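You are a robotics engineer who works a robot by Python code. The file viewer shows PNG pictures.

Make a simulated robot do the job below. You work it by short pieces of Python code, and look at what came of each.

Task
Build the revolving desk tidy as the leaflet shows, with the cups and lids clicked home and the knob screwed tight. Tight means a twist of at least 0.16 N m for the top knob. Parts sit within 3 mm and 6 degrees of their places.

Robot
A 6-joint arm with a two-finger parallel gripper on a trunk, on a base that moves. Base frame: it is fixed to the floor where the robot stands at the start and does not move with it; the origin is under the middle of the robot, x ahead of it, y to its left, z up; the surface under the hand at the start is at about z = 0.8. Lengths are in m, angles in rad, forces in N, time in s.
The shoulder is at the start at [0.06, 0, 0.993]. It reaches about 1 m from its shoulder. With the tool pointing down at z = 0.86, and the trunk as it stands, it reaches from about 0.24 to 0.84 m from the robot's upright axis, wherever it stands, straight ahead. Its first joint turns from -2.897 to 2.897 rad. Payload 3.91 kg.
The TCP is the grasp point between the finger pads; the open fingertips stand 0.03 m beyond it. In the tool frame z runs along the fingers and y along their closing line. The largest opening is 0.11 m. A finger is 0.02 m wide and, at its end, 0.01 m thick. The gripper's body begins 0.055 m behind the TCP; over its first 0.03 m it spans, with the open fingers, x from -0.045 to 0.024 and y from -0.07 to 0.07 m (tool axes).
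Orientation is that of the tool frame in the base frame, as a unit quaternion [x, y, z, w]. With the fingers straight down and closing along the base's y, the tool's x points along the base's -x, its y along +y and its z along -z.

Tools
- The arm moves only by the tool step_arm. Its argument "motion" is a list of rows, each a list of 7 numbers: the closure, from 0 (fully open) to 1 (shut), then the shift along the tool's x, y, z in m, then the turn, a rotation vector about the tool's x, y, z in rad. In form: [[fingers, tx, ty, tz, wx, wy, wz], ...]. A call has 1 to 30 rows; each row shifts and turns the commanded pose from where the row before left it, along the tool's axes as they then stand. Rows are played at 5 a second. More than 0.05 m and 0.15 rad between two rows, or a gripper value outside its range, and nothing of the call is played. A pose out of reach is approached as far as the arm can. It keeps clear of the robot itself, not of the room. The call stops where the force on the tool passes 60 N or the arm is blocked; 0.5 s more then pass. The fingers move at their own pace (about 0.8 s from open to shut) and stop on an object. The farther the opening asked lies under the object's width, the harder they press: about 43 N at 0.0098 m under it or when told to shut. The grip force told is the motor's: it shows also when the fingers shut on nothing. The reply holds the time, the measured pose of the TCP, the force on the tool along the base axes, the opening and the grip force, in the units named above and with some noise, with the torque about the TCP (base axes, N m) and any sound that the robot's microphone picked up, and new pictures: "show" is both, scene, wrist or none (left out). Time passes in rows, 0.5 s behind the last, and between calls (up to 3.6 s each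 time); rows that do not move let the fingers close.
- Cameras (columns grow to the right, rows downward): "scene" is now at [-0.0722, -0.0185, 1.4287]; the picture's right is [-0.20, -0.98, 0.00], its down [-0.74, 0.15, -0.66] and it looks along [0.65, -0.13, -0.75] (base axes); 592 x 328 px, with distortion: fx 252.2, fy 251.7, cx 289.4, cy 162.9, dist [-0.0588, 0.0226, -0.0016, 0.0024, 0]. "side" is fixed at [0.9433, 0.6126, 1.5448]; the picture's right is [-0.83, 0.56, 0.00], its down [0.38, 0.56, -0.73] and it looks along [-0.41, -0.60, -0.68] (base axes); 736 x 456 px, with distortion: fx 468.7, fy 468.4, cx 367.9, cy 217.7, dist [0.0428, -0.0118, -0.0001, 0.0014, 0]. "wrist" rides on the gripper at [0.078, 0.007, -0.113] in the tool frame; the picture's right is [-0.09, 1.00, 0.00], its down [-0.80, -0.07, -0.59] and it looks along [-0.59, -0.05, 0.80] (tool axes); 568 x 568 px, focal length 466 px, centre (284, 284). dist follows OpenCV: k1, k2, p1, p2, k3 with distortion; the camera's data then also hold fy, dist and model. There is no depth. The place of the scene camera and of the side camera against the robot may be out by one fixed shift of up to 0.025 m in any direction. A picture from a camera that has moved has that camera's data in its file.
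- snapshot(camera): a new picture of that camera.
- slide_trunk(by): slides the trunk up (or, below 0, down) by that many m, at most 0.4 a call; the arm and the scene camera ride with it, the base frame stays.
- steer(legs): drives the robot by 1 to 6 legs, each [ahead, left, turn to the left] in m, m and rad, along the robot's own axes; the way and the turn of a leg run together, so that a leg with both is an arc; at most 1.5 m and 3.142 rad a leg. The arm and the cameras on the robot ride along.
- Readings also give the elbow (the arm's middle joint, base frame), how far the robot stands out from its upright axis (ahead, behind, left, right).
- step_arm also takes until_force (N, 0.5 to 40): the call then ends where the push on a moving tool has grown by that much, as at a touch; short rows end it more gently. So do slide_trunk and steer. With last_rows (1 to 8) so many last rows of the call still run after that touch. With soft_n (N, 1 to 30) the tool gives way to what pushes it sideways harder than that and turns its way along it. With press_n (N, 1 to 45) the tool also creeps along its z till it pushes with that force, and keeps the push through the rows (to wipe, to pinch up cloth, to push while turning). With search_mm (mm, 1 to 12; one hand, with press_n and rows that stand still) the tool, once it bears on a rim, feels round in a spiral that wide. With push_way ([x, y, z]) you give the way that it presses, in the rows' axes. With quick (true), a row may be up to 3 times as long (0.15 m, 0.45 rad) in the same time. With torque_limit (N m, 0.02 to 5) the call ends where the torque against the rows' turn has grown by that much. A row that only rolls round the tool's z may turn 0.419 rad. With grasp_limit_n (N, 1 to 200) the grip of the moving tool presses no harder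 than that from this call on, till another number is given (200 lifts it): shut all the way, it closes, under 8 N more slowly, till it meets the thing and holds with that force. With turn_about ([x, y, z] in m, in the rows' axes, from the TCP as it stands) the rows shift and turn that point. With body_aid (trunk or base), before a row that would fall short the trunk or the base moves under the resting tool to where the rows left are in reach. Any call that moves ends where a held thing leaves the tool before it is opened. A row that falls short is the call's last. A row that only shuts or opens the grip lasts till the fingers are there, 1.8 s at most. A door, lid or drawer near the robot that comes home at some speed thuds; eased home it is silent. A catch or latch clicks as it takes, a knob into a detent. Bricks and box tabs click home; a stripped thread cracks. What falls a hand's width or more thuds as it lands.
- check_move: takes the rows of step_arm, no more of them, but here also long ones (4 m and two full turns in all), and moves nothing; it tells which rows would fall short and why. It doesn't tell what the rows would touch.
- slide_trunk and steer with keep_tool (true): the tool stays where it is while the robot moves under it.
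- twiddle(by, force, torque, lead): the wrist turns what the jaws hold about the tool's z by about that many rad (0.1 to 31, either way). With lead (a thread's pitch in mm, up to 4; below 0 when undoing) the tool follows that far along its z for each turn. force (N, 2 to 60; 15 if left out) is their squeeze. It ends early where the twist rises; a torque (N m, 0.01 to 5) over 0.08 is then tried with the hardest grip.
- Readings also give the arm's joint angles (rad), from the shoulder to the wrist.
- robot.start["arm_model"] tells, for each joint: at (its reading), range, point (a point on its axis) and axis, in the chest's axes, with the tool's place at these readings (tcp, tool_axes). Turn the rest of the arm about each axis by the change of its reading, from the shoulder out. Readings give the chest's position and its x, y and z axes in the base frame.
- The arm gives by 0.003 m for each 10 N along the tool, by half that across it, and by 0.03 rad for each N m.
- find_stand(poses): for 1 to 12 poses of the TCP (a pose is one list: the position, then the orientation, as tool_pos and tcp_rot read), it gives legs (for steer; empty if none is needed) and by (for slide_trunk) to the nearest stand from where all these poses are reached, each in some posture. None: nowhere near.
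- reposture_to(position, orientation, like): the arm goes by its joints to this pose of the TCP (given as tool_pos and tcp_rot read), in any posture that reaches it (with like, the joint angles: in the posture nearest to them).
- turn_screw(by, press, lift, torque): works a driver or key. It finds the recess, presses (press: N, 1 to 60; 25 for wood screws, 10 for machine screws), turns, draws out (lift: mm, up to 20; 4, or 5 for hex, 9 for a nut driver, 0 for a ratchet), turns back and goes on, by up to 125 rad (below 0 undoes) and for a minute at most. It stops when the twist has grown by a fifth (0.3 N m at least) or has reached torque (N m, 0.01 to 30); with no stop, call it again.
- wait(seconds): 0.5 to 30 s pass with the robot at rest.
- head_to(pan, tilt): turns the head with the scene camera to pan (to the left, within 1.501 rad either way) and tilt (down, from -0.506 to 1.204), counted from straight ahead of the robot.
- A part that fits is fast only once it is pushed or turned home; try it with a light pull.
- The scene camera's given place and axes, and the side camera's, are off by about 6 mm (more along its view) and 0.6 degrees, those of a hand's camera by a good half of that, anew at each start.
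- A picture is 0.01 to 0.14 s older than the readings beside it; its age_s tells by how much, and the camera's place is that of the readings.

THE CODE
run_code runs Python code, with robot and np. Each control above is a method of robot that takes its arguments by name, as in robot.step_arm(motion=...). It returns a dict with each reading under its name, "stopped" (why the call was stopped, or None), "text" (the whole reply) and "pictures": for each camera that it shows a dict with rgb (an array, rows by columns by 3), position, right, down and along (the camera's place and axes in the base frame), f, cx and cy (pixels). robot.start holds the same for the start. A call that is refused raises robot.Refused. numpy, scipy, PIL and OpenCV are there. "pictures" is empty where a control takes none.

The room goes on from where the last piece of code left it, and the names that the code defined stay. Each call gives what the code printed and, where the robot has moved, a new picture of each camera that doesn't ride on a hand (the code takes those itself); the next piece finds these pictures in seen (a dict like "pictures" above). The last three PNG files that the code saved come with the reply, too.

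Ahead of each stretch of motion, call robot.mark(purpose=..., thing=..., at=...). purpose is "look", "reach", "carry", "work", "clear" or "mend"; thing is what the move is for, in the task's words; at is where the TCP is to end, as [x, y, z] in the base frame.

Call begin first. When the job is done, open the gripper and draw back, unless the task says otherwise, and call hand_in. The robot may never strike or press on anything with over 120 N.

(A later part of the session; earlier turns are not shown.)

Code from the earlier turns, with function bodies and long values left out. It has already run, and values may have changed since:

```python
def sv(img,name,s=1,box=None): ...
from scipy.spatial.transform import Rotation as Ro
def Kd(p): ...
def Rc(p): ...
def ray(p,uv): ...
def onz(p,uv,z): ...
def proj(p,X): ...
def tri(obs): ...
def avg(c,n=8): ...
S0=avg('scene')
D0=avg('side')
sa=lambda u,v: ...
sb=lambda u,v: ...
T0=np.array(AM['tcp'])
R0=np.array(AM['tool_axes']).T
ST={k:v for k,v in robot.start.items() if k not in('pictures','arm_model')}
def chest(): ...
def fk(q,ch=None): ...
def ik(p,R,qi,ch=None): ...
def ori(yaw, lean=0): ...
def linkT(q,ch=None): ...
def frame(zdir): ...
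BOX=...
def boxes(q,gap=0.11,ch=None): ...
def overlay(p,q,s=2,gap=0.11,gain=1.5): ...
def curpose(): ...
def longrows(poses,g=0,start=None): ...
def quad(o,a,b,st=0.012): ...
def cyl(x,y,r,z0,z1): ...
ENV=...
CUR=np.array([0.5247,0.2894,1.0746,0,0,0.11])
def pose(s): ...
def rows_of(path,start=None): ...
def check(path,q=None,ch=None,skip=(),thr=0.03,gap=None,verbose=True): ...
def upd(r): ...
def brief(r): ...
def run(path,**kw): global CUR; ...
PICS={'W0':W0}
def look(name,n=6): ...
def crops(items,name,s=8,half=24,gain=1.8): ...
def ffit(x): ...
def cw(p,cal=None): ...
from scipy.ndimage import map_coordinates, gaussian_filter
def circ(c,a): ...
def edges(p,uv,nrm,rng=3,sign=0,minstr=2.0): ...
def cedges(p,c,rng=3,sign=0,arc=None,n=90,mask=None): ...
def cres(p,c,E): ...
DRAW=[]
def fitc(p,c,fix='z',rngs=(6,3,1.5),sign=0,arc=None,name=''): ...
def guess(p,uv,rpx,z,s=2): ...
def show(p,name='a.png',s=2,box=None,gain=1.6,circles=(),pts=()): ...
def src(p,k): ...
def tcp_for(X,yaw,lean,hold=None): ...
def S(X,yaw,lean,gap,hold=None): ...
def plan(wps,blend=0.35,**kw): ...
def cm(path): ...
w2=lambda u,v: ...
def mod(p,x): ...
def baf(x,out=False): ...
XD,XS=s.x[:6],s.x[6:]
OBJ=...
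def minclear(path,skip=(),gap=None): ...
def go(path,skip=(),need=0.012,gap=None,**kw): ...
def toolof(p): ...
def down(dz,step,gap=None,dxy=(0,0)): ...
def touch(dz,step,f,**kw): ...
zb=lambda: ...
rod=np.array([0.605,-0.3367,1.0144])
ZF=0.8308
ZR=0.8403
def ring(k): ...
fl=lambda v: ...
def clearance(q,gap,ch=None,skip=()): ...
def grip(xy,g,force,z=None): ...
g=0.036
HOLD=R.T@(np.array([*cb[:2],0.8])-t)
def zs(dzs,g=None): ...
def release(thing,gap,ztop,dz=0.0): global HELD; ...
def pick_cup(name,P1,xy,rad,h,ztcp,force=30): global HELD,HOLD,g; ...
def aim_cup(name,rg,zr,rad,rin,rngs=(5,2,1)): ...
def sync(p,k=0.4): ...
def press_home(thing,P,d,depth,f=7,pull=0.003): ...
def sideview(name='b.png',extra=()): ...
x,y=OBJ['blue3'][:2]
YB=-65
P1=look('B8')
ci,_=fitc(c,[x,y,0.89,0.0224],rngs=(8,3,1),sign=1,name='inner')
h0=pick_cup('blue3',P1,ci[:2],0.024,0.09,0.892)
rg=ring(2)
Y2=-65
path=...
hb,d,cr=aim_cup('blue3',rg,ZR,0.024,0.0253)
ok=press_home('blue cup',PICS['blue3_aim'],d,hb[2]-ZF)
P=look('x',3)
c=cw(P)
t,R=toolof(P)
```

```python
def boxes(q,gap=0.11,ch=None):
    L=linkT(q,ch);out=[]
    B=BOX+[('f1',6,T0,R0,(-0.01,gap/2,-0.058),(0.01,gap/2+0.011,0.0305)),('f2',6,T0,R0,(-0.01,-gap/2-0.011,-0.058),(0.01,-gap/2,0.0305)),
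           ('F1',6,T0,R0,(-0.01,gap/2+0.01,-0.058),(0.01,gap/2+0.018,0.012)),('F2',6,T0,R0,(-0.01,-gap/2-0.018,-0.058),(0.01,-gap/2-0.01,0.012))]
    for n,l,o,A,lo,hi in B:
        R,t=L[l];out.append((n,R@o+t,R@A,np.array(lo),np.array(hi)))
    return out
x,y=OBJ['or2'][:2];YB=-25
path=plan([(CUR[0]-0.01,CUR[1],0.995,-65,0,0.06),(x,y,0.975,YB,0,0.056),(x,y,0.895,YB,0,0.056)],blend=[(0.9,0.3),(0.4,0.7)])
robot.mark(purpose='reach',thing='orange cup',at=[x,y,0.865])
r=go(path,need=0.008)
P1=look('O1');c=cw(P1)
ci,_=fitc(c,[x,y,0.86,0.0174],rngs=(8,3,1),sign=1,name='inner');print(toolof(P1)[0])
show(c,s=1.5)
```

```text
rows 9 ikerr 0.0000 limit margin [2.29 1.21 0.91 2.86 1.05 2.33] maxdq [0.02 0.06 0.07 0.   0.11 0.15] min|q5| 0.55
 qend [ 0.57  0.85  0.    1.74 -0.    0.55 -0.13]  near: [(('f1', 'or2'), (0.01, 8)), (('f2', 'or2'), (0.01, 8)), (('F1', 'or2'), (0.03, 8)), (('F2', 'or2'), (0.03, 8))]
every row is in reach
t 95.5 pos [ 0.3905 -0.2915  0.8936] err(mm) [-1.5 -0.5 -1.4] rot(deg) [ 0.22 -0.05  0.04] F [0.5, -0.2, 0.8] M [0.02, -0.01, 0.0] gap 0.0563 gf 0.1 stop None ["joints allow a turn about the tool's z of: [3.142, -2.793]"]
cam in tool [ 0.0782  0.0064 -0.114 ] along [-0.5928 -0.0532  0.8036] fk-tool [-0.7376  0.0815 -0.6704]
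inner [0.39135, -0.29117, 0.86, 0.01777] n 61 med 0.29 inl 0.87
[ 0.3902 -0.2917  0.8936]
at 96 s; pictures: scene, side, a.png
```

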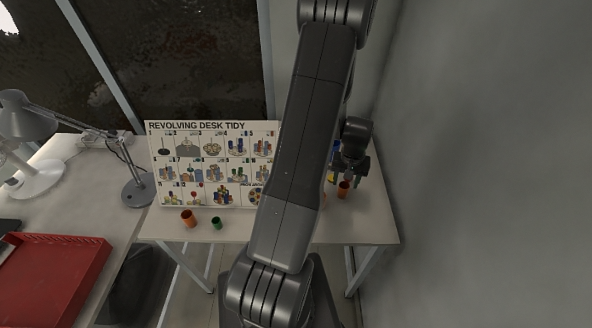

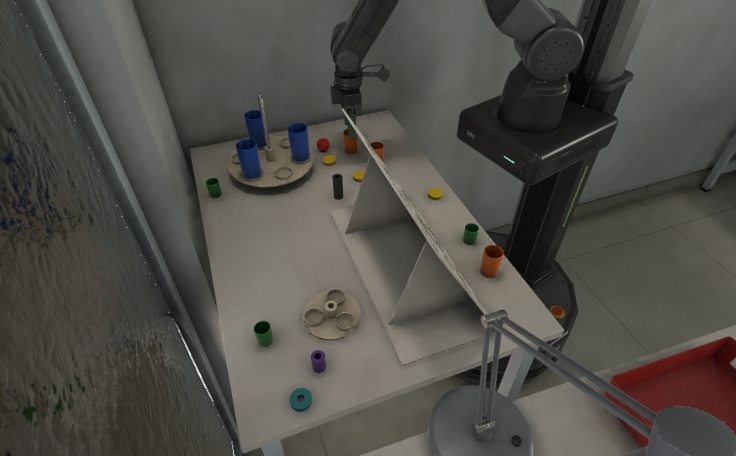

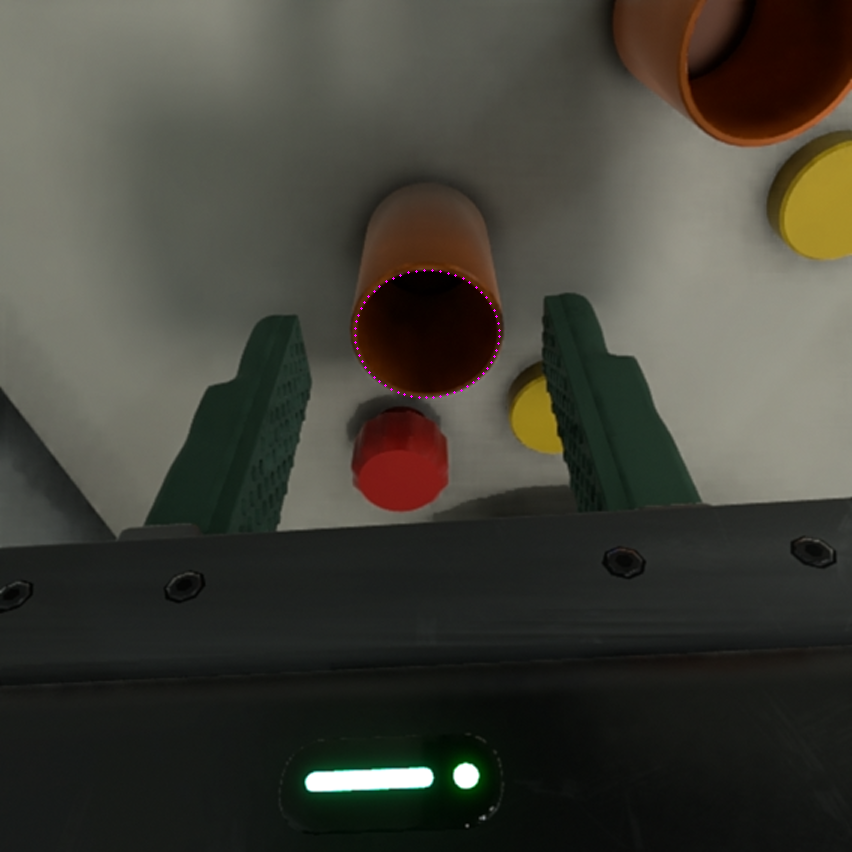

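```python
h0=pick_cup('or2',P1,ci[:2],0.019,0.06,0.867)
TC=np.array([0.6042,-0.3363]);rg=ring(3);Y2=15
path=plan([S((h0[0],h0[1],0.885),YB,0,g),S((0.47,-0.385,0.89),Y2-5,0,g),S((*rg,0.89),Y2,0,g),S((*rg,ZR+0.01),Y2,0,g)],blend=[(0.5,0.4),(0.4,0.5),(0.4,0.7)],v=0.04)
robot.mark(purpose='carry',thing='orange cup',at=fl(tcp_for((*rg,ZF),Y2,0)))
r=go(path,gap=0.038,need=0.008)
hb,d,cr=aim_cup('or2',rg,ZR,0.019,0.0203)
```

```text
landing err [-0.9 -1.1]
t 98.1 pos [ 0.3935 -0.2913  0.8675] err(mm) [ 2.2 -0.1  0.5] rot(deg) [-0.09  0.14  0.04] F [0.0, 1.3, 2.4] M [0.02, -0.02, 0.05] gap 0.0367 gf 29.1 stop None ['mean force: [0.13, -0.25, 1.64]', "joints allow a turn about the tool's z of: [3.142, -2.793]"]
cam in tool [ 0.0779  0.0058 -0.1151] along [-0.592  -0.0521  0.8042] fk-tool [-1.0733 -0.6475  0.4873]
inner [0.39228, -0.29097, 0.86, 0.01776] n 48 med 0.19 inl 0.85
bottom [0.39182, -0.29183, 0.8, 0.019] n 40 med 0.20 inl 0.97
hold [ 0.0011 -0.0003  0.0681] [0.0011 0.0005 0.0081]
  landing err [ 1.4 -1.1]
rows 10 ikerr 0.0000 limit margin [2.24 1.03 0.91 2.86 1.03 2.19] maxdq [0.04 0.07 0.12 0.   0.11 0.15] min|q5| 0.52
 qend [ 0.55  1.03  0.    1.18 -0.    0.93 -0.81]  near: [(('F1', 'cA'), (0.012, 8)), (('held', 'base'), (0.012, 9)), (('f1', 'cA'), (0.019, 9)), (('F2', 'cC'), (0.019, 8)), (('plug', 'rod'), (0.022, 8)), (('f2', 'cC'), (0.023, 9)), (('wrist', 'rod'), (0.025, 9))]
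every row is in reach
t 100.5 pos [ 0.5396 -0.3705  0.9165] err(mm) [ 0.8  1.3 -1.9] rot(deg) [-0.11 -0.01  0.17] F [-1.9, 0.7, 0.0] M [0.0, 0.0, 0.02] gap 0.0367 gf 28.9 stop None ["joints allow a turn about the tool's z of: [3.84, -2.094]"]
cam in tool [ 0.0794  0.006  -0.1136] along [-0.5926 -0.0508  0.8038] fk-tool [-1.3179 -0.5499 -0.2922]
hb [ 0.5381 -0.3717  0.8484] ring [ 0.5378 -0.3723]
bottom [0.53791, -0.37173, 0.84836, 0.019] n 41 med 0.19 inl 0.98
ring [0.53621, -0.37153, 0.8403, 0.0203] n 30 med 0.21 inl 0.90
  landing err [0.8 0.3]
d [-1.7016  0.204 ] cb-hb [-0.1803  0.0117] cr-rg [-1.6399  0.7995]
at 100 s; pictures: scene, side, b.png, a.png
```

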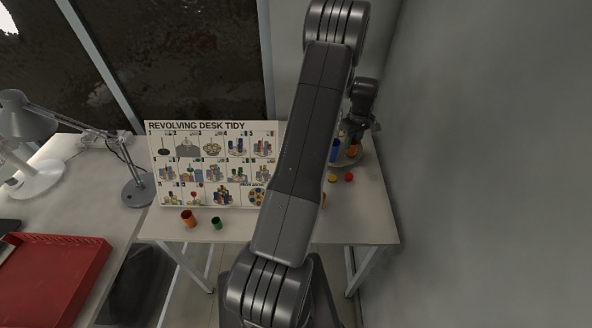

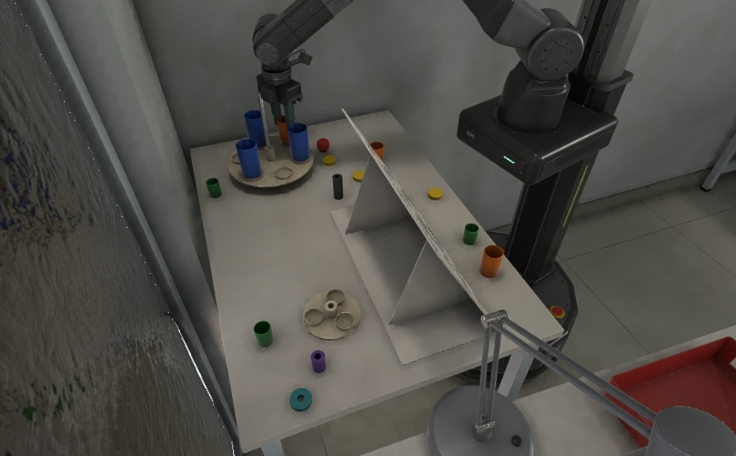

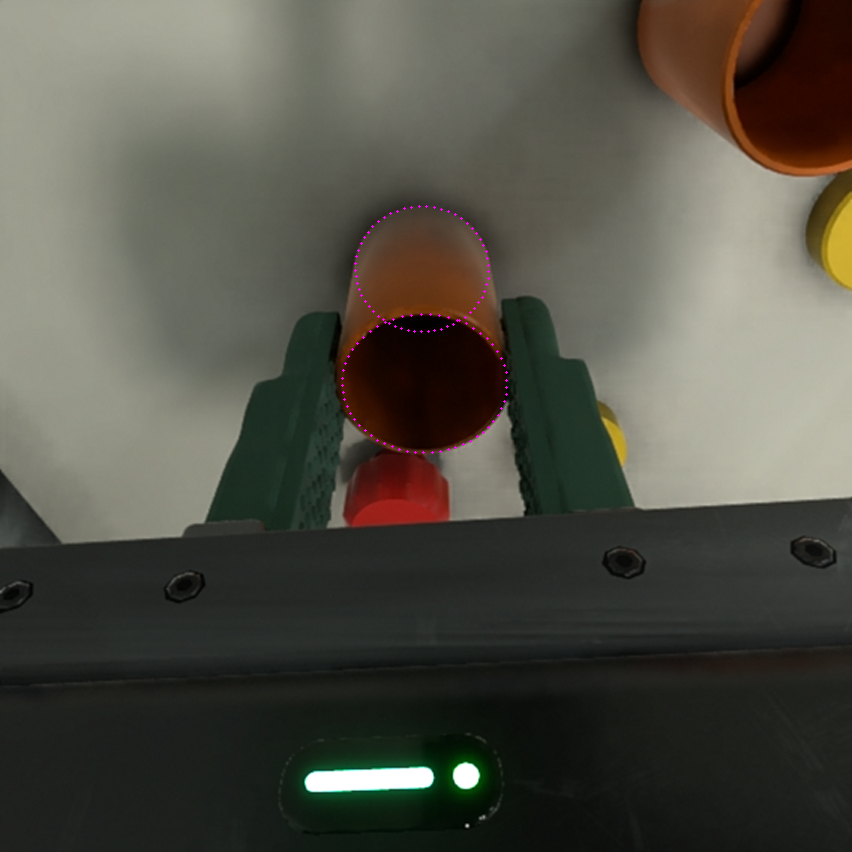

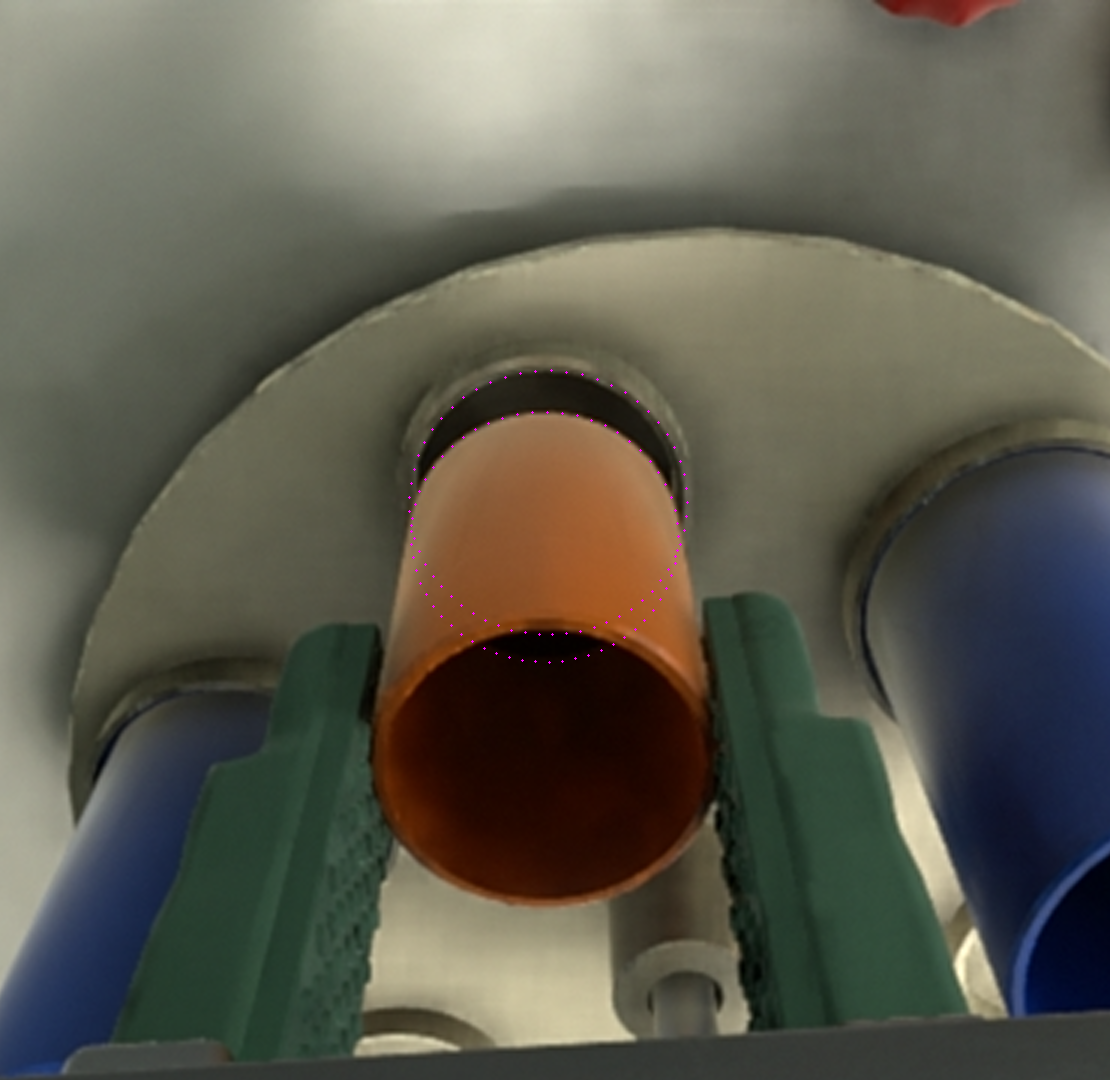

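```python
ok=press_home('orange cup',PICS['or2_aim'],d,hb[2]-ZF)
assert ok and ST['mean force'][2]<-1.2
P=look('x',2);t,R=toolof(P);print(t+R@HOLD)
r=release('orange cup',0.049,0.965,dz=-0.003)
ENV['c3']=cyl(*ring(3),0.019,0.83,0.892)
x,y=OBJ['or1'][:2];YB=-45
path=plan([(CUR[0]-0.005,CUR[1],0.995,15,0,0.052),(x,y,0.985,YB,0,0.056),(x,y,0.895,YB,0,0.056)],blend=[(0.9,0.25),(0.35,0.7)])
robot.mark(purpose='reach',thing='orange cup',at=[x,y,0.867])
r=go(path,need=0.008)
P1=look('O2');c=cw(P1)
ci,_=fitc(c,[x,y,0.86,0.0176],rngs=(8,3,1),sign=1,name='inner');print(toolof(P1)[0])
show(c,s=1.5)
D=sideview(extra=[[*ring(k),ZR,(0.026,0.021)[k%2]] for k in range(6)])
```

```text
t 102.8 pos [ 0.5367 -0.3706  0.8997] err(mm) [-0.6  0.2  8.8] rot(deg) [0.   0.   0.06] F [0.2, -0.7, 0.7] M [0.05, 0.01, -0.02] gap 0.0367 gf 29.0 stop stopped in row 9: the force on the tool changed by as much as was asked; the commanded pose now lies on the row's line, as far along as the tool got ["joints allow a turn about the tool's z of: [3.84, -2.094]", 'heard: snap', "stopped in row 9: the force on the tool changed by as much as was asked; the commanded pose now lies on the row's line, as far along as the tool got"]
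cam in tool [ 0.0775  0.0065 -0.114 ] along [-0.5916 -0.0531  0.8044] fk-tool [-0.7156 -0.4227 -0.3312]
bottom z 0.8316554797013312
t 103.6 pos [ 0.5381 -0.3713  0.9004] err(mm) [ 0.8 -0.5 -2.3] rot(deg) [-0.39  0.3   0.17] F [1.0, 0.5, -2.6] M [-0.09, 0.24, 0.06] gap 0.0367 gf 28.5 stop None ['mean force: [-0.08, 0.04, -3.03]', "joints allow a turn about the tool's z of: [3.84, -2.094]"]
cam in tool [ 0.0791  0.0066 -0.1145] along [-0.592  -0.0487  0.8045] fk-tool [-0.4213 -0.5748  0.0689]
[ 0.5364 -0.3725  0.8326]
t 105.5 pos [ 0.5383 -0.3699  0.9636] err(mm) [ 1.   0.9 -1.4] rot(deg) [ 0.03 -0.23  0.17] F [-0.2, -0.6, -0.4] M [-0.01, 0.02, 0.02] gap 0.0486 gf 0.1 stop None ["joints allow a turn about the tool's z of: [3.84, -2.094]"]
rows 11 ikerr 0.0000 limit margin [2.31 1.14 0.69 2.86 0.98 2.21] maxdq [0.03 0.08 0.11 0.   0.14 0.16] min|q5| 0.40
 qend [ 0.39  0.78  0.    1.96 -0.    0.4   0.4 ]  near: [(('f1', 'or1'), (0.01, 10)), (('f2', 'or1'), (0.01, 10)), (('f1', 'cA'), (0.029, 0)), (('F1', 'or1'), (0.03, 10)), (('F2', 'or1'), (0.03, 10))]
every row is in reach
t 108.1 pos [ 0.3717 -0.2022  0.8934] err(mm) [ 1.7 -1.7 -1.6] rot(deg) [0.04 0.11 0.23] F [-0.3, -0.6, -0.3] M [0.0, 0.02, 0.01] gap 0.0555 gf 0.1 stop None ["joints allow a turn about the tool's z of: [2.618, -3.316]"]
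cam in tool [ 0.0787  0.0072 -0.1133] along [-0.5942 -0.0503  0.8027] fk-tool [0.3974 0.3667 0.7533]
inner [0.37045, -0.20055, 0.86, 0.01768] n 63 med 0.24 inl 0.90
[ 0.3718 -0.202   0.8936]
at 108 s; pictures: scene, side, a.png, b.png
```

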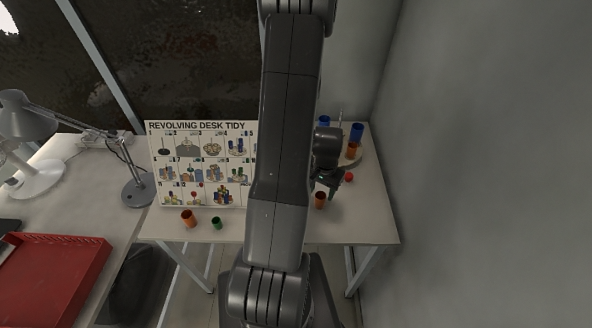

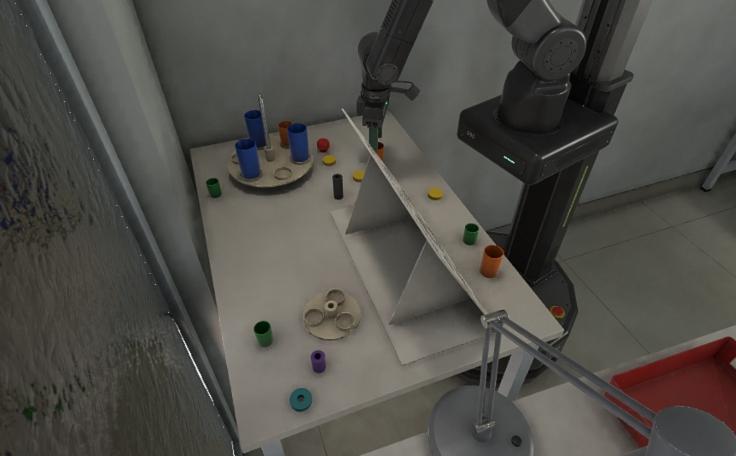

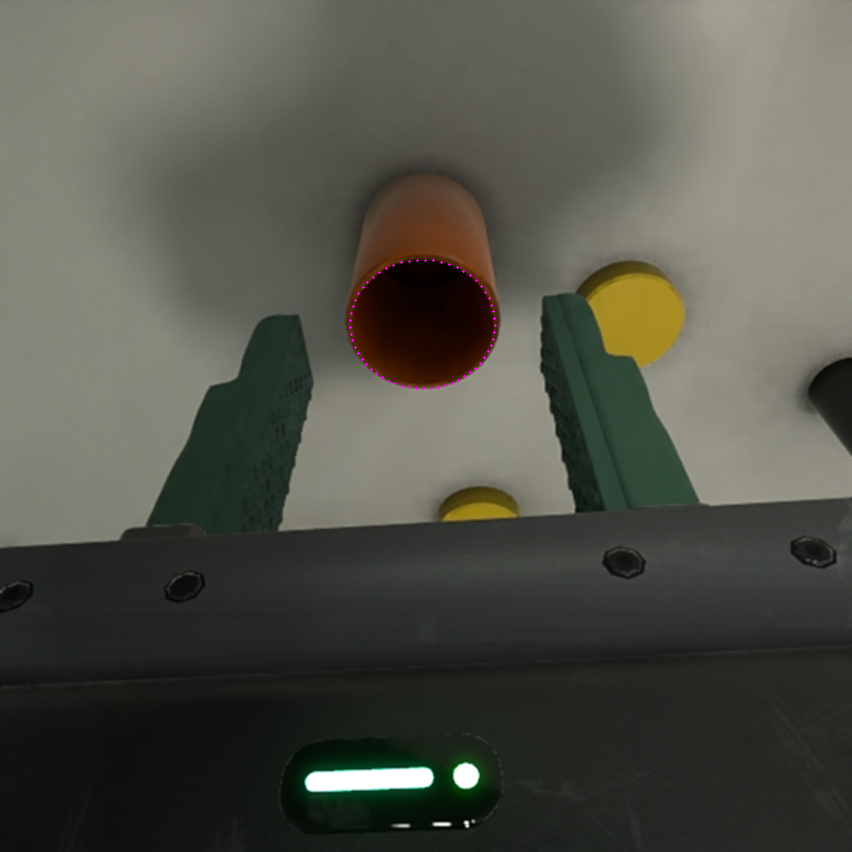

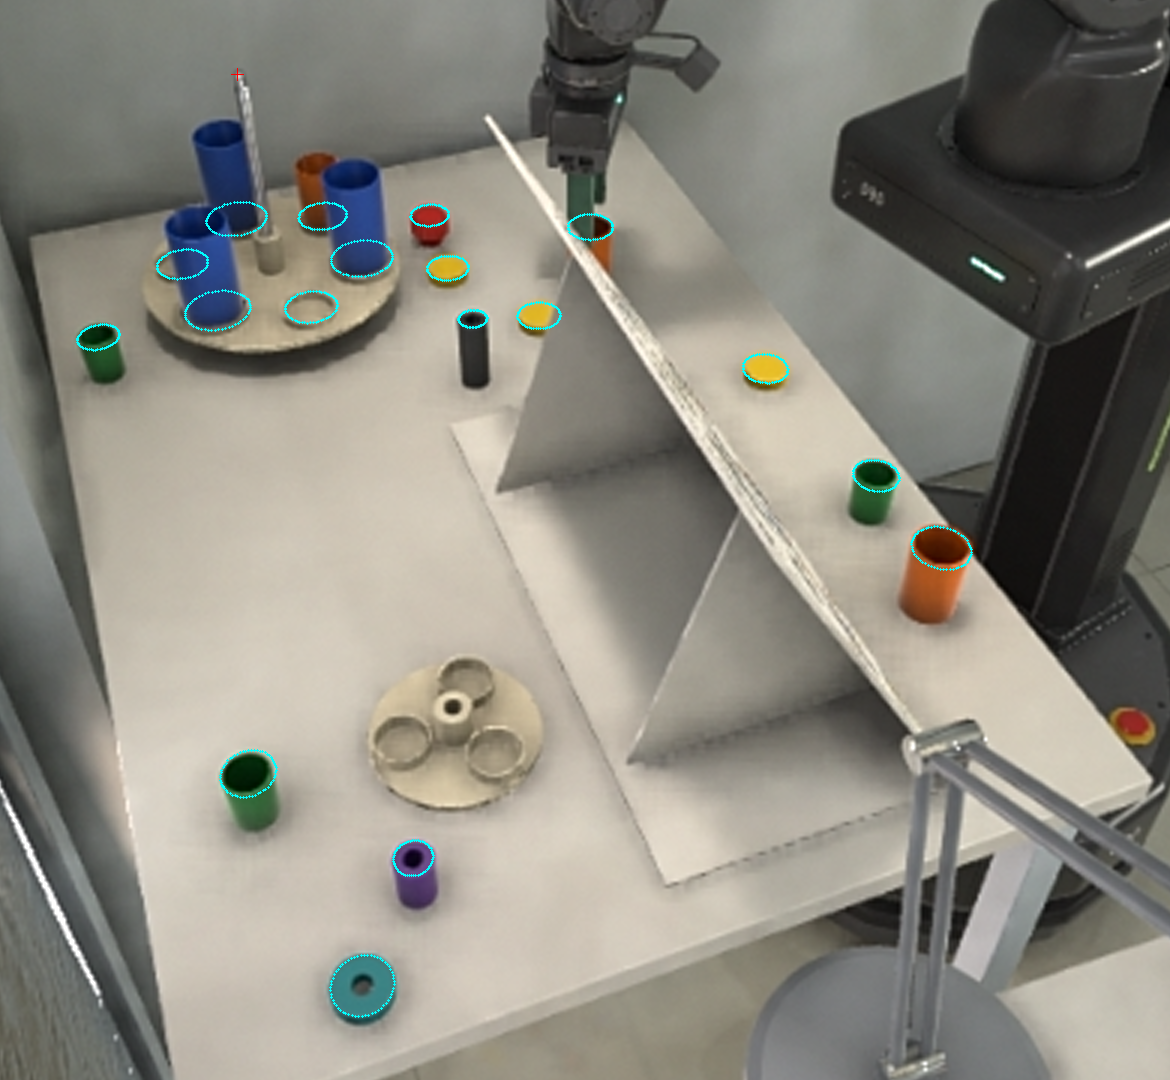

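```python
h0=pick_cup('or1',P1,ci[:2],0.019,0.06,0.867)
TA=28.2;rg=ring(5);Y2=-65
path=plan([S((h0[0],h0[1],0.95),YB,0,g),S((0.68,-0.25,0.96),Y2,0,g),S((*rg,0.955),Y2,0,g),S((*rg,ZR+0.011),Y2,0,g)],blend=[(0.6,0.3),(0.25,0.55),(0.3,0.4)],v=0.042)
robot.mark(purpose='carry',thing='orange cup',at=fl(tcp_for((*rg,ZF),Y2,0)))
r=go(path,gap=0.038,need=0.008)
hb,d,cr=aim_cup('or1',rg,ZR,0.019,0.0203)
```

```text
landing err [ 2.1 -1.4]
t 110.6 pos [ 0.3702 -0.2008  0.8675] err(mm) [-0.2 -0.2  0.5] rot(deg) [0.09 0.21 0.33] F [0.2, -0.3, -0.5] M [-0.03, 0.04, 0.02] gap 0.0371 gf 28.1 stop None ['mean force: [-0.09, 0.28, 0.06]', "joints allow a turn about the tool's z of: [2.618, -3.316]"]
cam in tool [ 0.0798  0.0062 -0.1138] along [-0.5917 -0.0523  0.8044] fk-tool [-0.5179 -0.4823  0.3033]
inner [0.37025, -0.20183, 0.86, 0.01787] n 62 med 0.22 inl 0.87
bottom [0.36993, -0.20116, 0.8, 0.019] n 38 med 0.21 inl 0.95
hold [-0.0009  0.0001  0.0676] [-0.0013 -0.0002  0.0076]
  landing err [-0.1 -0.8]
rows 17 ikerr 0.0000 limit margin [2.4  0.82 0.63 2.86 0.67 2.2 ] maxdq [0.06 0.11 0.17 0.   0.13 0.06] min|q5| 0.36
 qend [ 0.46  1.24  0.    0.69 -0.    1.21  0.67]  near: [(('held', 'base'), (0.013, 16)), (('F2', 'cC'), (0.014, 15)), (('f2', 'cC'), (0.021, 15)), (('cam', 'rod'), (0.025, 16)), (('F2', 'rod'), (0.026, 12))]
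every row is in reach
t 114.4 pos [ 0.6685 -0.3745  0.9172] err(mm) [ 0.6  0.8 -1.7] rot(deg) [ 0.16  0.04 -0.09] F [0.6, -0.6, -0.1] M [-0.01, 0.05, -0.02] gap 0.0371 gf 28.6 stop None ["joints allow a turn about the tool's z of: [2.269, -3.665]"]
cam in tool [ 0.078   0.007  -0.1163] along [-0.5909 -0.052   0.805 ] fk-tool [ 0.0149 -1.4466  3.2317]
hb [ 0.6688 -0.3754  0.8511] ring [ 0.6684 -0.3761]
bottom [0.66864, -0.37527, 0.85114, 0.019] n 41 med 0.11 inl 0.93
ring [0.66816, -0.37694, 0.8403, 0.0203] n 25 med 0.12 inl 0.96
  landing err [0.5 0.1]
d [-0.4858 -1.6688] cb-hb [-0.1999  0.0946] cr-rg [-0.2102 -0.8537]
at 114 s; pictures: scene, side, b.png, a.png
```

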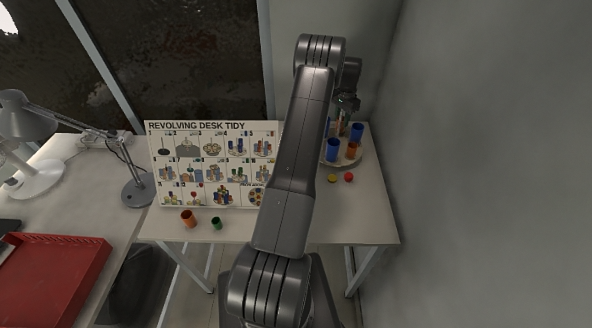

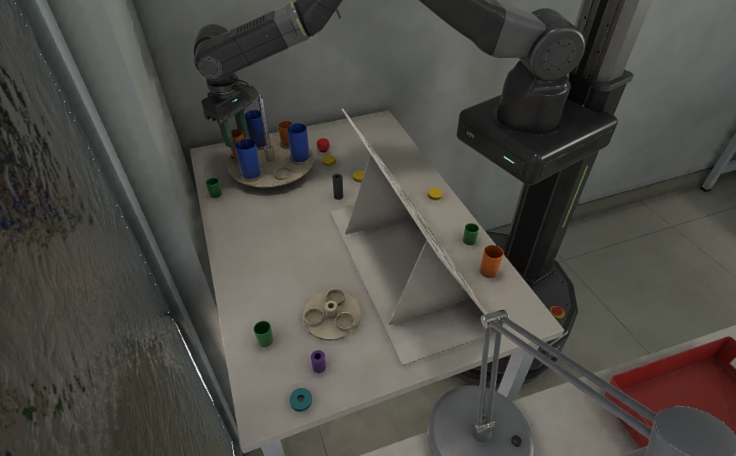

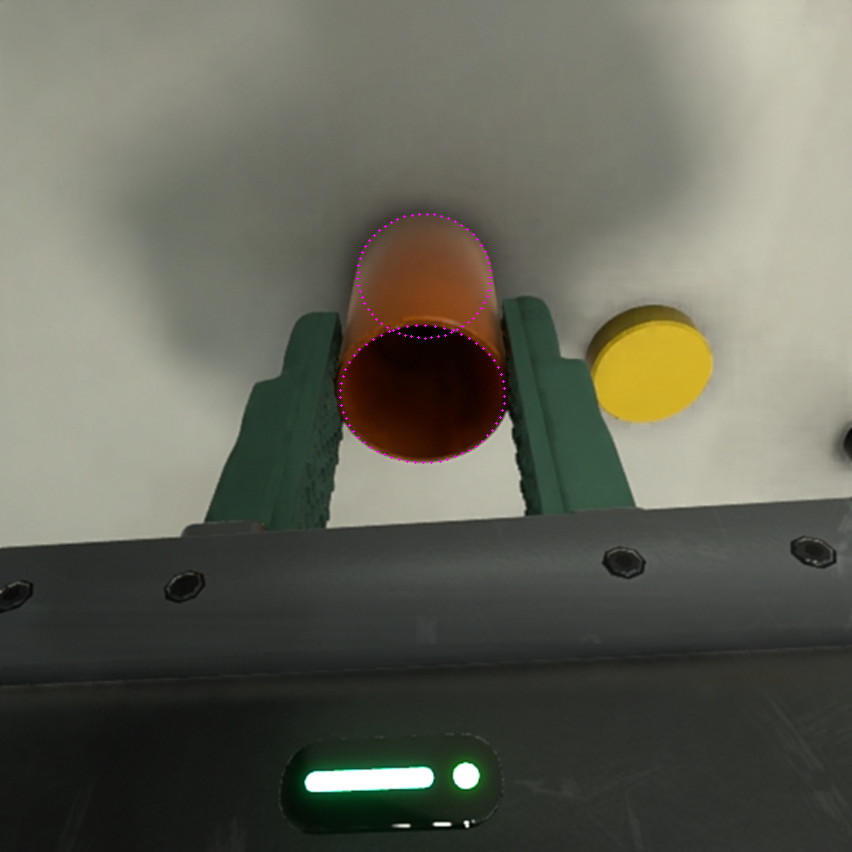

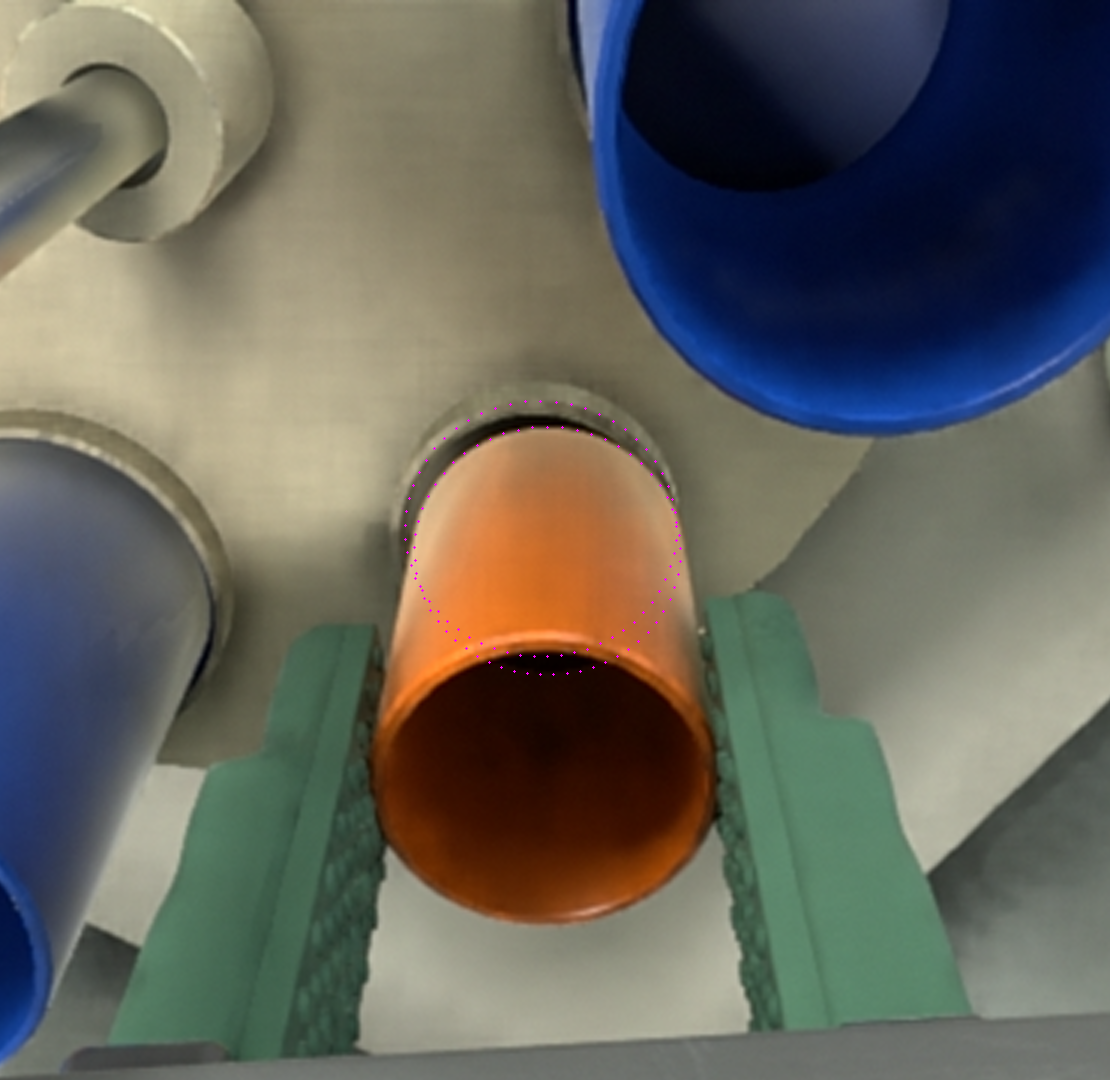

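```python
c=cw(PICS['or1_aim'])
a,_=fitc(c,[*TC,0.8668,0.0061],rngs=(6,2,1),fix='zr',sign=1,name='hub')
b,_=fitc(c,[*ring(0),0.9208,0.024],rngs=(6,2,1),fix='zr',sign=1,arc=[(180,330)],name='blueB')
cc,_=fitc(c,[*ring(4),ZR,0.0253],rngs=(4,2,1),fix='zr',sign=1,arc=[(-20,90)],name='ringC')
v=b[:2]-a[:2];print('pred from B',a[:2]+Ro.from_euler('z',-60,degrees=True).as_matrix()[:2,:2]@v,np.linalg.norm(v),'from B+C',b[:2]+cc[:2]-a[:2],cr)
DRAW.clear();show(c,s=9,box=(220,115,340,200),gain=2.6)
```

```text
hub [0.60419, -0.33723, 0.8668, 0.0061] n 59 med 0.11 inl 0.98
blueB [0.67131, -0.30104, 0.9208, 0.024] n 19 med 0.45 inl 0.74
ringC [0.60051, -0.41278, 0.8403, 0.0253] n 25 med 0.10 inl 1.00
pred from B [ 0.6691 -0.3773] 0.07625576511942599 from B+C [ 0.6676 -0.3766] [ 0.6682 -0.3769  0.8403  0.0203]
at 114 s; pictures: a.png
```

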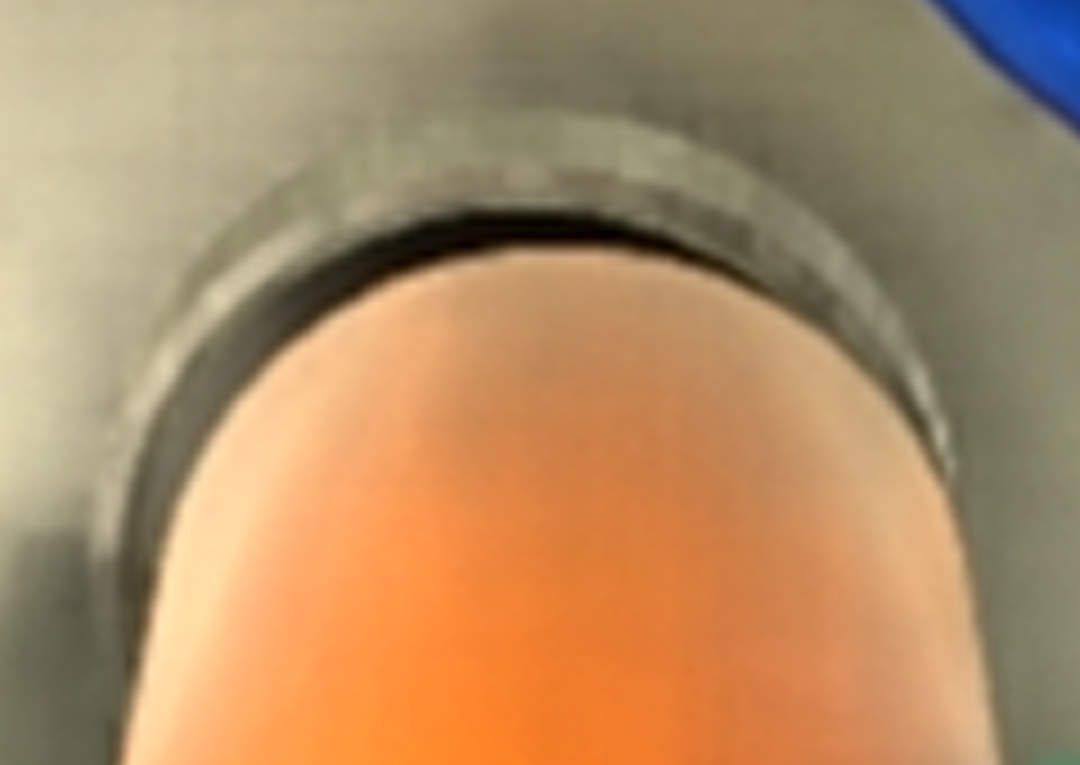

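```python
print(proj(c,circ(cr,np.linspace(0,6.28,200)))[:,1].min())
show(c,s=9,box=(220,115,340,200),gain=2.6,circles=[cr])
```

```text
133.2474953668235
at 114 s; pictures: a.png
```

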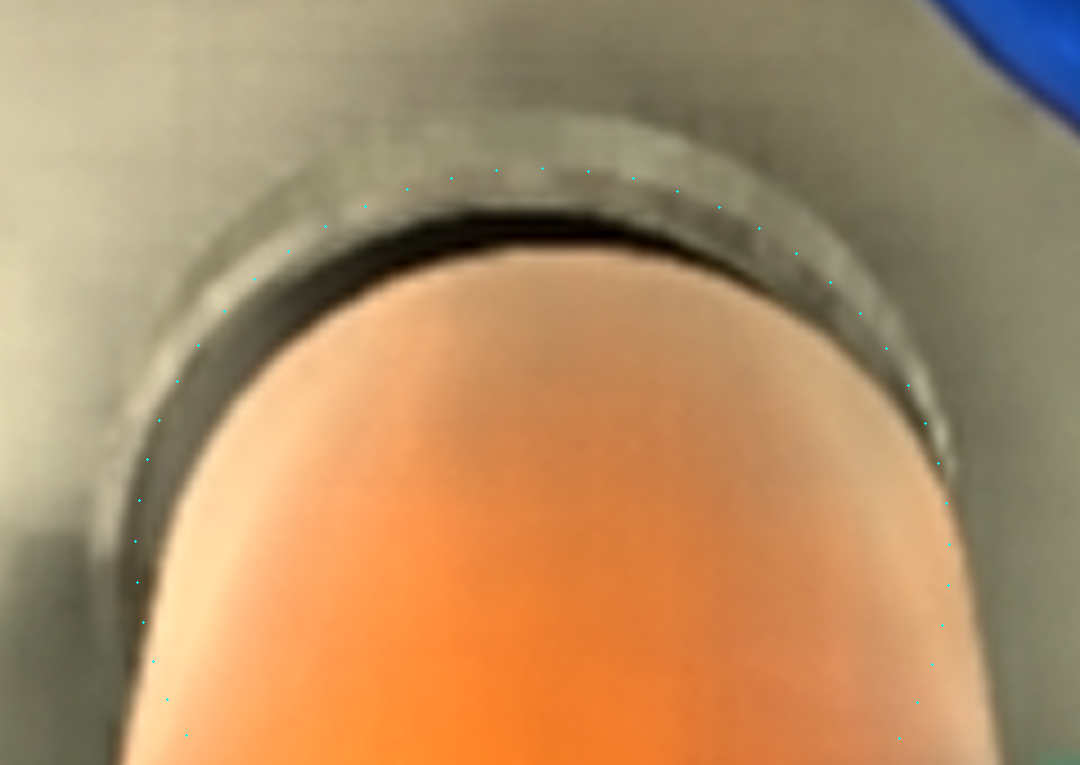

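```python
g0=[0.6682,-0.3788]
e1,_=fitc(c,[*g0,ZR,0.0203],rngs=(2,1),fix='zr',sign=1,arc=[(70,180)],name='inner')
e2,_=fitc(c,[*g0,ZR,0.0218],rngs=(1.5,1),fix='zr',sign=1,arc=[(20,100)],name='lip outer')
e3,_=fitc(c,[*g0,ZF,0.0218],rngs=(2,1),fix='zr',arc=[(20,160)],name='foot')
fitc(c,[*a[:2],0.8668,0.0115],rngs=(3,1),fix='zr',sign=-1,arc=[(-100,60)],name='hub outer')
fitc(c,[*a[:2],ZF,0.0115],rngs=(3,1),fix='zr',sign=-1,arc=[(-50,50)],name='hub foot')
fitc(c,[*a[:2],ZF,0.1075],rngs=(5,1),fix='zr',arc=[(-60,-25)],name='tray edge')
fitc(c,[*cc[:2],ZF,0.0268],rngs=(3,1),fix='zr',sign=-1,arc=[(-20,90)],name='C foot')
show(c,s=3,box=(80,0,470,360),gain=2.2)
```

```text
inner [0.66775, -0.37913, 0.8403, 0.0203] n 25 med 0.15 inl 0.84
lip outer [0.66782, -0.3785, 0.8403, 0.0218] n 17 med 0.05 inl 1.00
foot [0.66798, -0.37881, 0.8308, 0.0218] n 29 med 0.16 inl 1.00
hub outer [0.60462, -0.33689, 0.8668, 0.0115] n 27 med 0.13 inl 0.93
hub foot [0.60457, -0.33742, 0.8308, 0.0115] n 23 med 0.21 inl 1.00
tray edge [0.60455, -0.3378, 0.8308, 0.1075] n 4 med 0.08 inl 1.00
C foot [0.60032, -0.41387, 0.8308, 0.0268] n 4 med 0.08 inl 1.00
at 114 s; pictures: a.png
```

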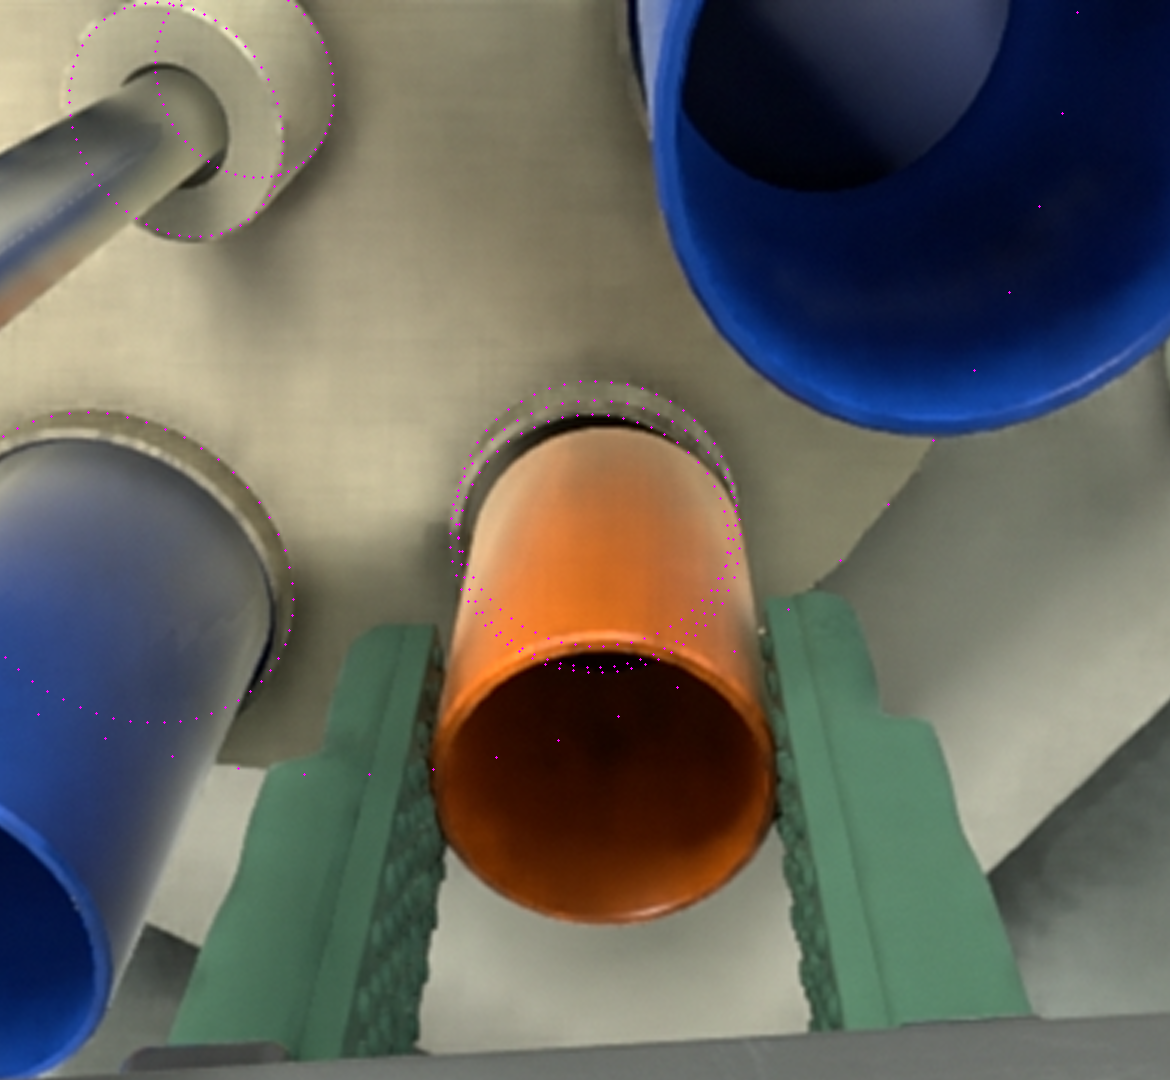

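```python
def scan(p,c,sign=1,arc=None,span=0.006,step=0.0004):
    im=gaussian_filter(p['rgb'].astype(float).mean(2),0.8)
    a=np.linspace(0,2*np.pi,90,endpoint=False);c=np.array(c,float)
    uv=proj(p,circ(c,a));ce=proj(p,c[:3]);c2=c.copy();c2[3]+=0.001;nr=proj(p,circ(c2,a))-uv;nr/=np.linalg.norm(nr,axis=1)[:,None]
    k=np.ones(90,bool)
    if arc is not None:
        an=np.degrees(np.arctan2(-(uv-ce)[:,1],(uv-ce)[:,0]));k[:]=False
        for lo,hi in arc: k|=((an-lo)%360)<=(hi-lo)
    a,nr=a[k],nr[k];best=(-1e9,None)
    for dx in np.arange(-span,span+1e-9,step):
        for dy in np.arange(-span,span+1e-9,step):
            u=proj(p,circ(c+[dx,dy,0,0],a));o=u+nr;i=u-nr
            gdt=map_coordinates(im,o.T[::-1],order=1)-map_coordinates(im,i.T[::-1],order=1)
            sc=np.sum(np.sqrt(np.abs(gdt) if sign==0 else np.maximum(0,sign*gdt)))
            if sc>best[0]: best=(sc,c+[dx,dy,0,0])
    return best[1]
print(scan(c,[*rg,ZR,0.0203],arc=[(15,165)]))
def aim_cup(name,rg,zr,rad,rin):
    P=look(name+'_aim');c=cw(P);t,R=toolof(P);hb=t+R@HOLD;print('hb',hb,'ring',rg)
    cb,_=fitc(c,[*hb,rad],rngs=(3,2,1),fix='zr',arc=[(5,175)],name='bottom')
    cr,_=fitc(c,scan(c,[*rg,zr,rin],arc=[(15,165)]),rngs=(2,1),fix='zr',sign=1,arc=[(15,165)],name='ring')
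    show(c,s=4,box=(140,60,430,340),gain=2.2);sync(P)
    d=cr[:2]-cb[:2];print('d',d*1e3,'cb-hb',(cb[:2]-hb[:2])*1e3,'cr-rg',(cr[:2]-rg)*1e3)
    return hb,d,cr
d=np.array([-0.0009,-0.0032])
ok=press_home('orange cup',PICS['or1_aim'],d,hb[2]-ZF)
assert ok and ST['mean force'][2]<-1.2
P=look('x',2);t,R=toolof(P);print(t+R@HOLD)
r=release('orange cup',0.049,0.975,dz=-0.003)
TA=27.2
ENV['c5']=cyl(*ring(5),0.019,0.83,0.892)
x,y=OBJ['or3'][:2];YB=-70
path=plan([(CUR[0],CUR[1],1.085,-65,0,0.052),(0.37,-0.22,1.085,-67,0,0.056),(0.355,0.05,1.03,YB,0,0.056),(x,y,0.97,YB,0,0.056),(x,y,0.895,YB,0,0.056)],blend=[(0.6,0.2),(0.45,0.45),0.45,(0.35,0.7)])
robot.mark(purpose='reach',thing='orange cup',at=[x,y,0.867])
r=go(path,need=0.008)
P1=look('O3');c=cw(P1)
ci,_=fitc(c,[x,y,0.86,0.0176],rngs=(8,3,1),sign=1,name='inner');print(toolof(P1)[0])
show(c,s=1.5)
D=sideview(extra=[[*ring(k),ZR,(0.026,0.021)[k%2]] for k in range(6)])
```

```text
[ 0.6676 -0.3789  0.8403  0.0203]
t 116.9 pos [ 0.6694 -0.3768  0.8976] err(mm) [1.8 1.3 7.2] rot(deg) [0.22 0.13 0.07] F [-1.4, -0.8, 0.8] M [-0.02, 0.07, 0.03] gap 0.0371 gf 28.4 stop stopped in row 10: the force on the tool changed by as much as was asked; the commanded pose now lies on the row's line, as far along as the tool got ["joints allow a turn about the tool's z of: [2.269, -3.665]", 'heard: snap', "stopped in row 10: the force on the tool changed by as much as was asked; the commanded pose now lies on the row's line, as far along as the tool got"]
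cam in tool [ 0.0779  0.0052 -0.1145] along [-0.592  -0.0555  0.804 ] fk-tool [-0.978  -1.8249  1.9726]
bottom z 0.8307275888962621
t 117.8 pos [ 0.6677 -0.3779  0.8989] err(mm) [ 0.1  0.2 -2.5] rot(deg) [ 0.19 -0.12 -0.09] F [-1.4, 1.1, -2.8] M [-0.05, -0.12, -0.04] gap 0.0371 gf 28.3 stop None ['mean force: [-1.31, 1.26, -2.86]', "joints allow a turn about the tool's z of: [2.269, -3.665]"]
cam in tool [ 0.0788  0.007  -0.1134] along [-0.5912 -0.0526  0.8049] fk-tool [ 0.4691 -1.4313  1.6437]
[ 0.6682 -0.3786  0.8316]
t 119.7 pos [ 0.6672 -0.3809  0.976 ] err(mm) [-0.4 -2.8  1. ] rot(deg) [ 0.19 -0.12 -0.09] F [0.6, 0.5, 0.3] M [0.0, 0.02, 0.01] gap 0.0487 gf 0.1 stop None ["joints allow a turn about the tool's z of: [2.269, -3.665]"]
rows 23 ikerr 0.0000 limit margin [2.09 0.91 0.57 2.86 0.59 1.  ] maxdq [0.15 0.12 0.19 0.   0.09 0.15] min|q5| 0.47
 qend [-0.78  0.82  0.    1.84 -0.    0.47  2.  ]  near: [(('f1', 'or3'), (0.01, 22)), (('f2', 'or3'), (0.01, 22)), (('F1', 'or3'), (0.03, 22)), (('F2', 'or3'), (0.03, 22))]
every row is in reach
t 125.2 pos [0.3916 0.2315 0.8959] err(mm) [-2.4 -0.5  0.9] rot(deg) [0.   0.   0.11] F [-0.3, -0.4, -0.1] M [0.01, -0.01, 0.0] gap 0.0558 gf 0.1 stop None ["joints allow a turn about the tool's z of: [1.047, -4.887]"]
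cam in tool [ 0.08    0.0053 -0.1133] along [-0.5928 -0.0521  0.8037] fk-tool [-2.0811 -0.2091 -0.1813]
inner [0.39232, 0.22833, 0.86, 0.01782] n 61 med 0.19 inl 0.90
[0.3904 0.2318 0.8958]
at 125 s; pictures: scene, side, a.png, b.png
```

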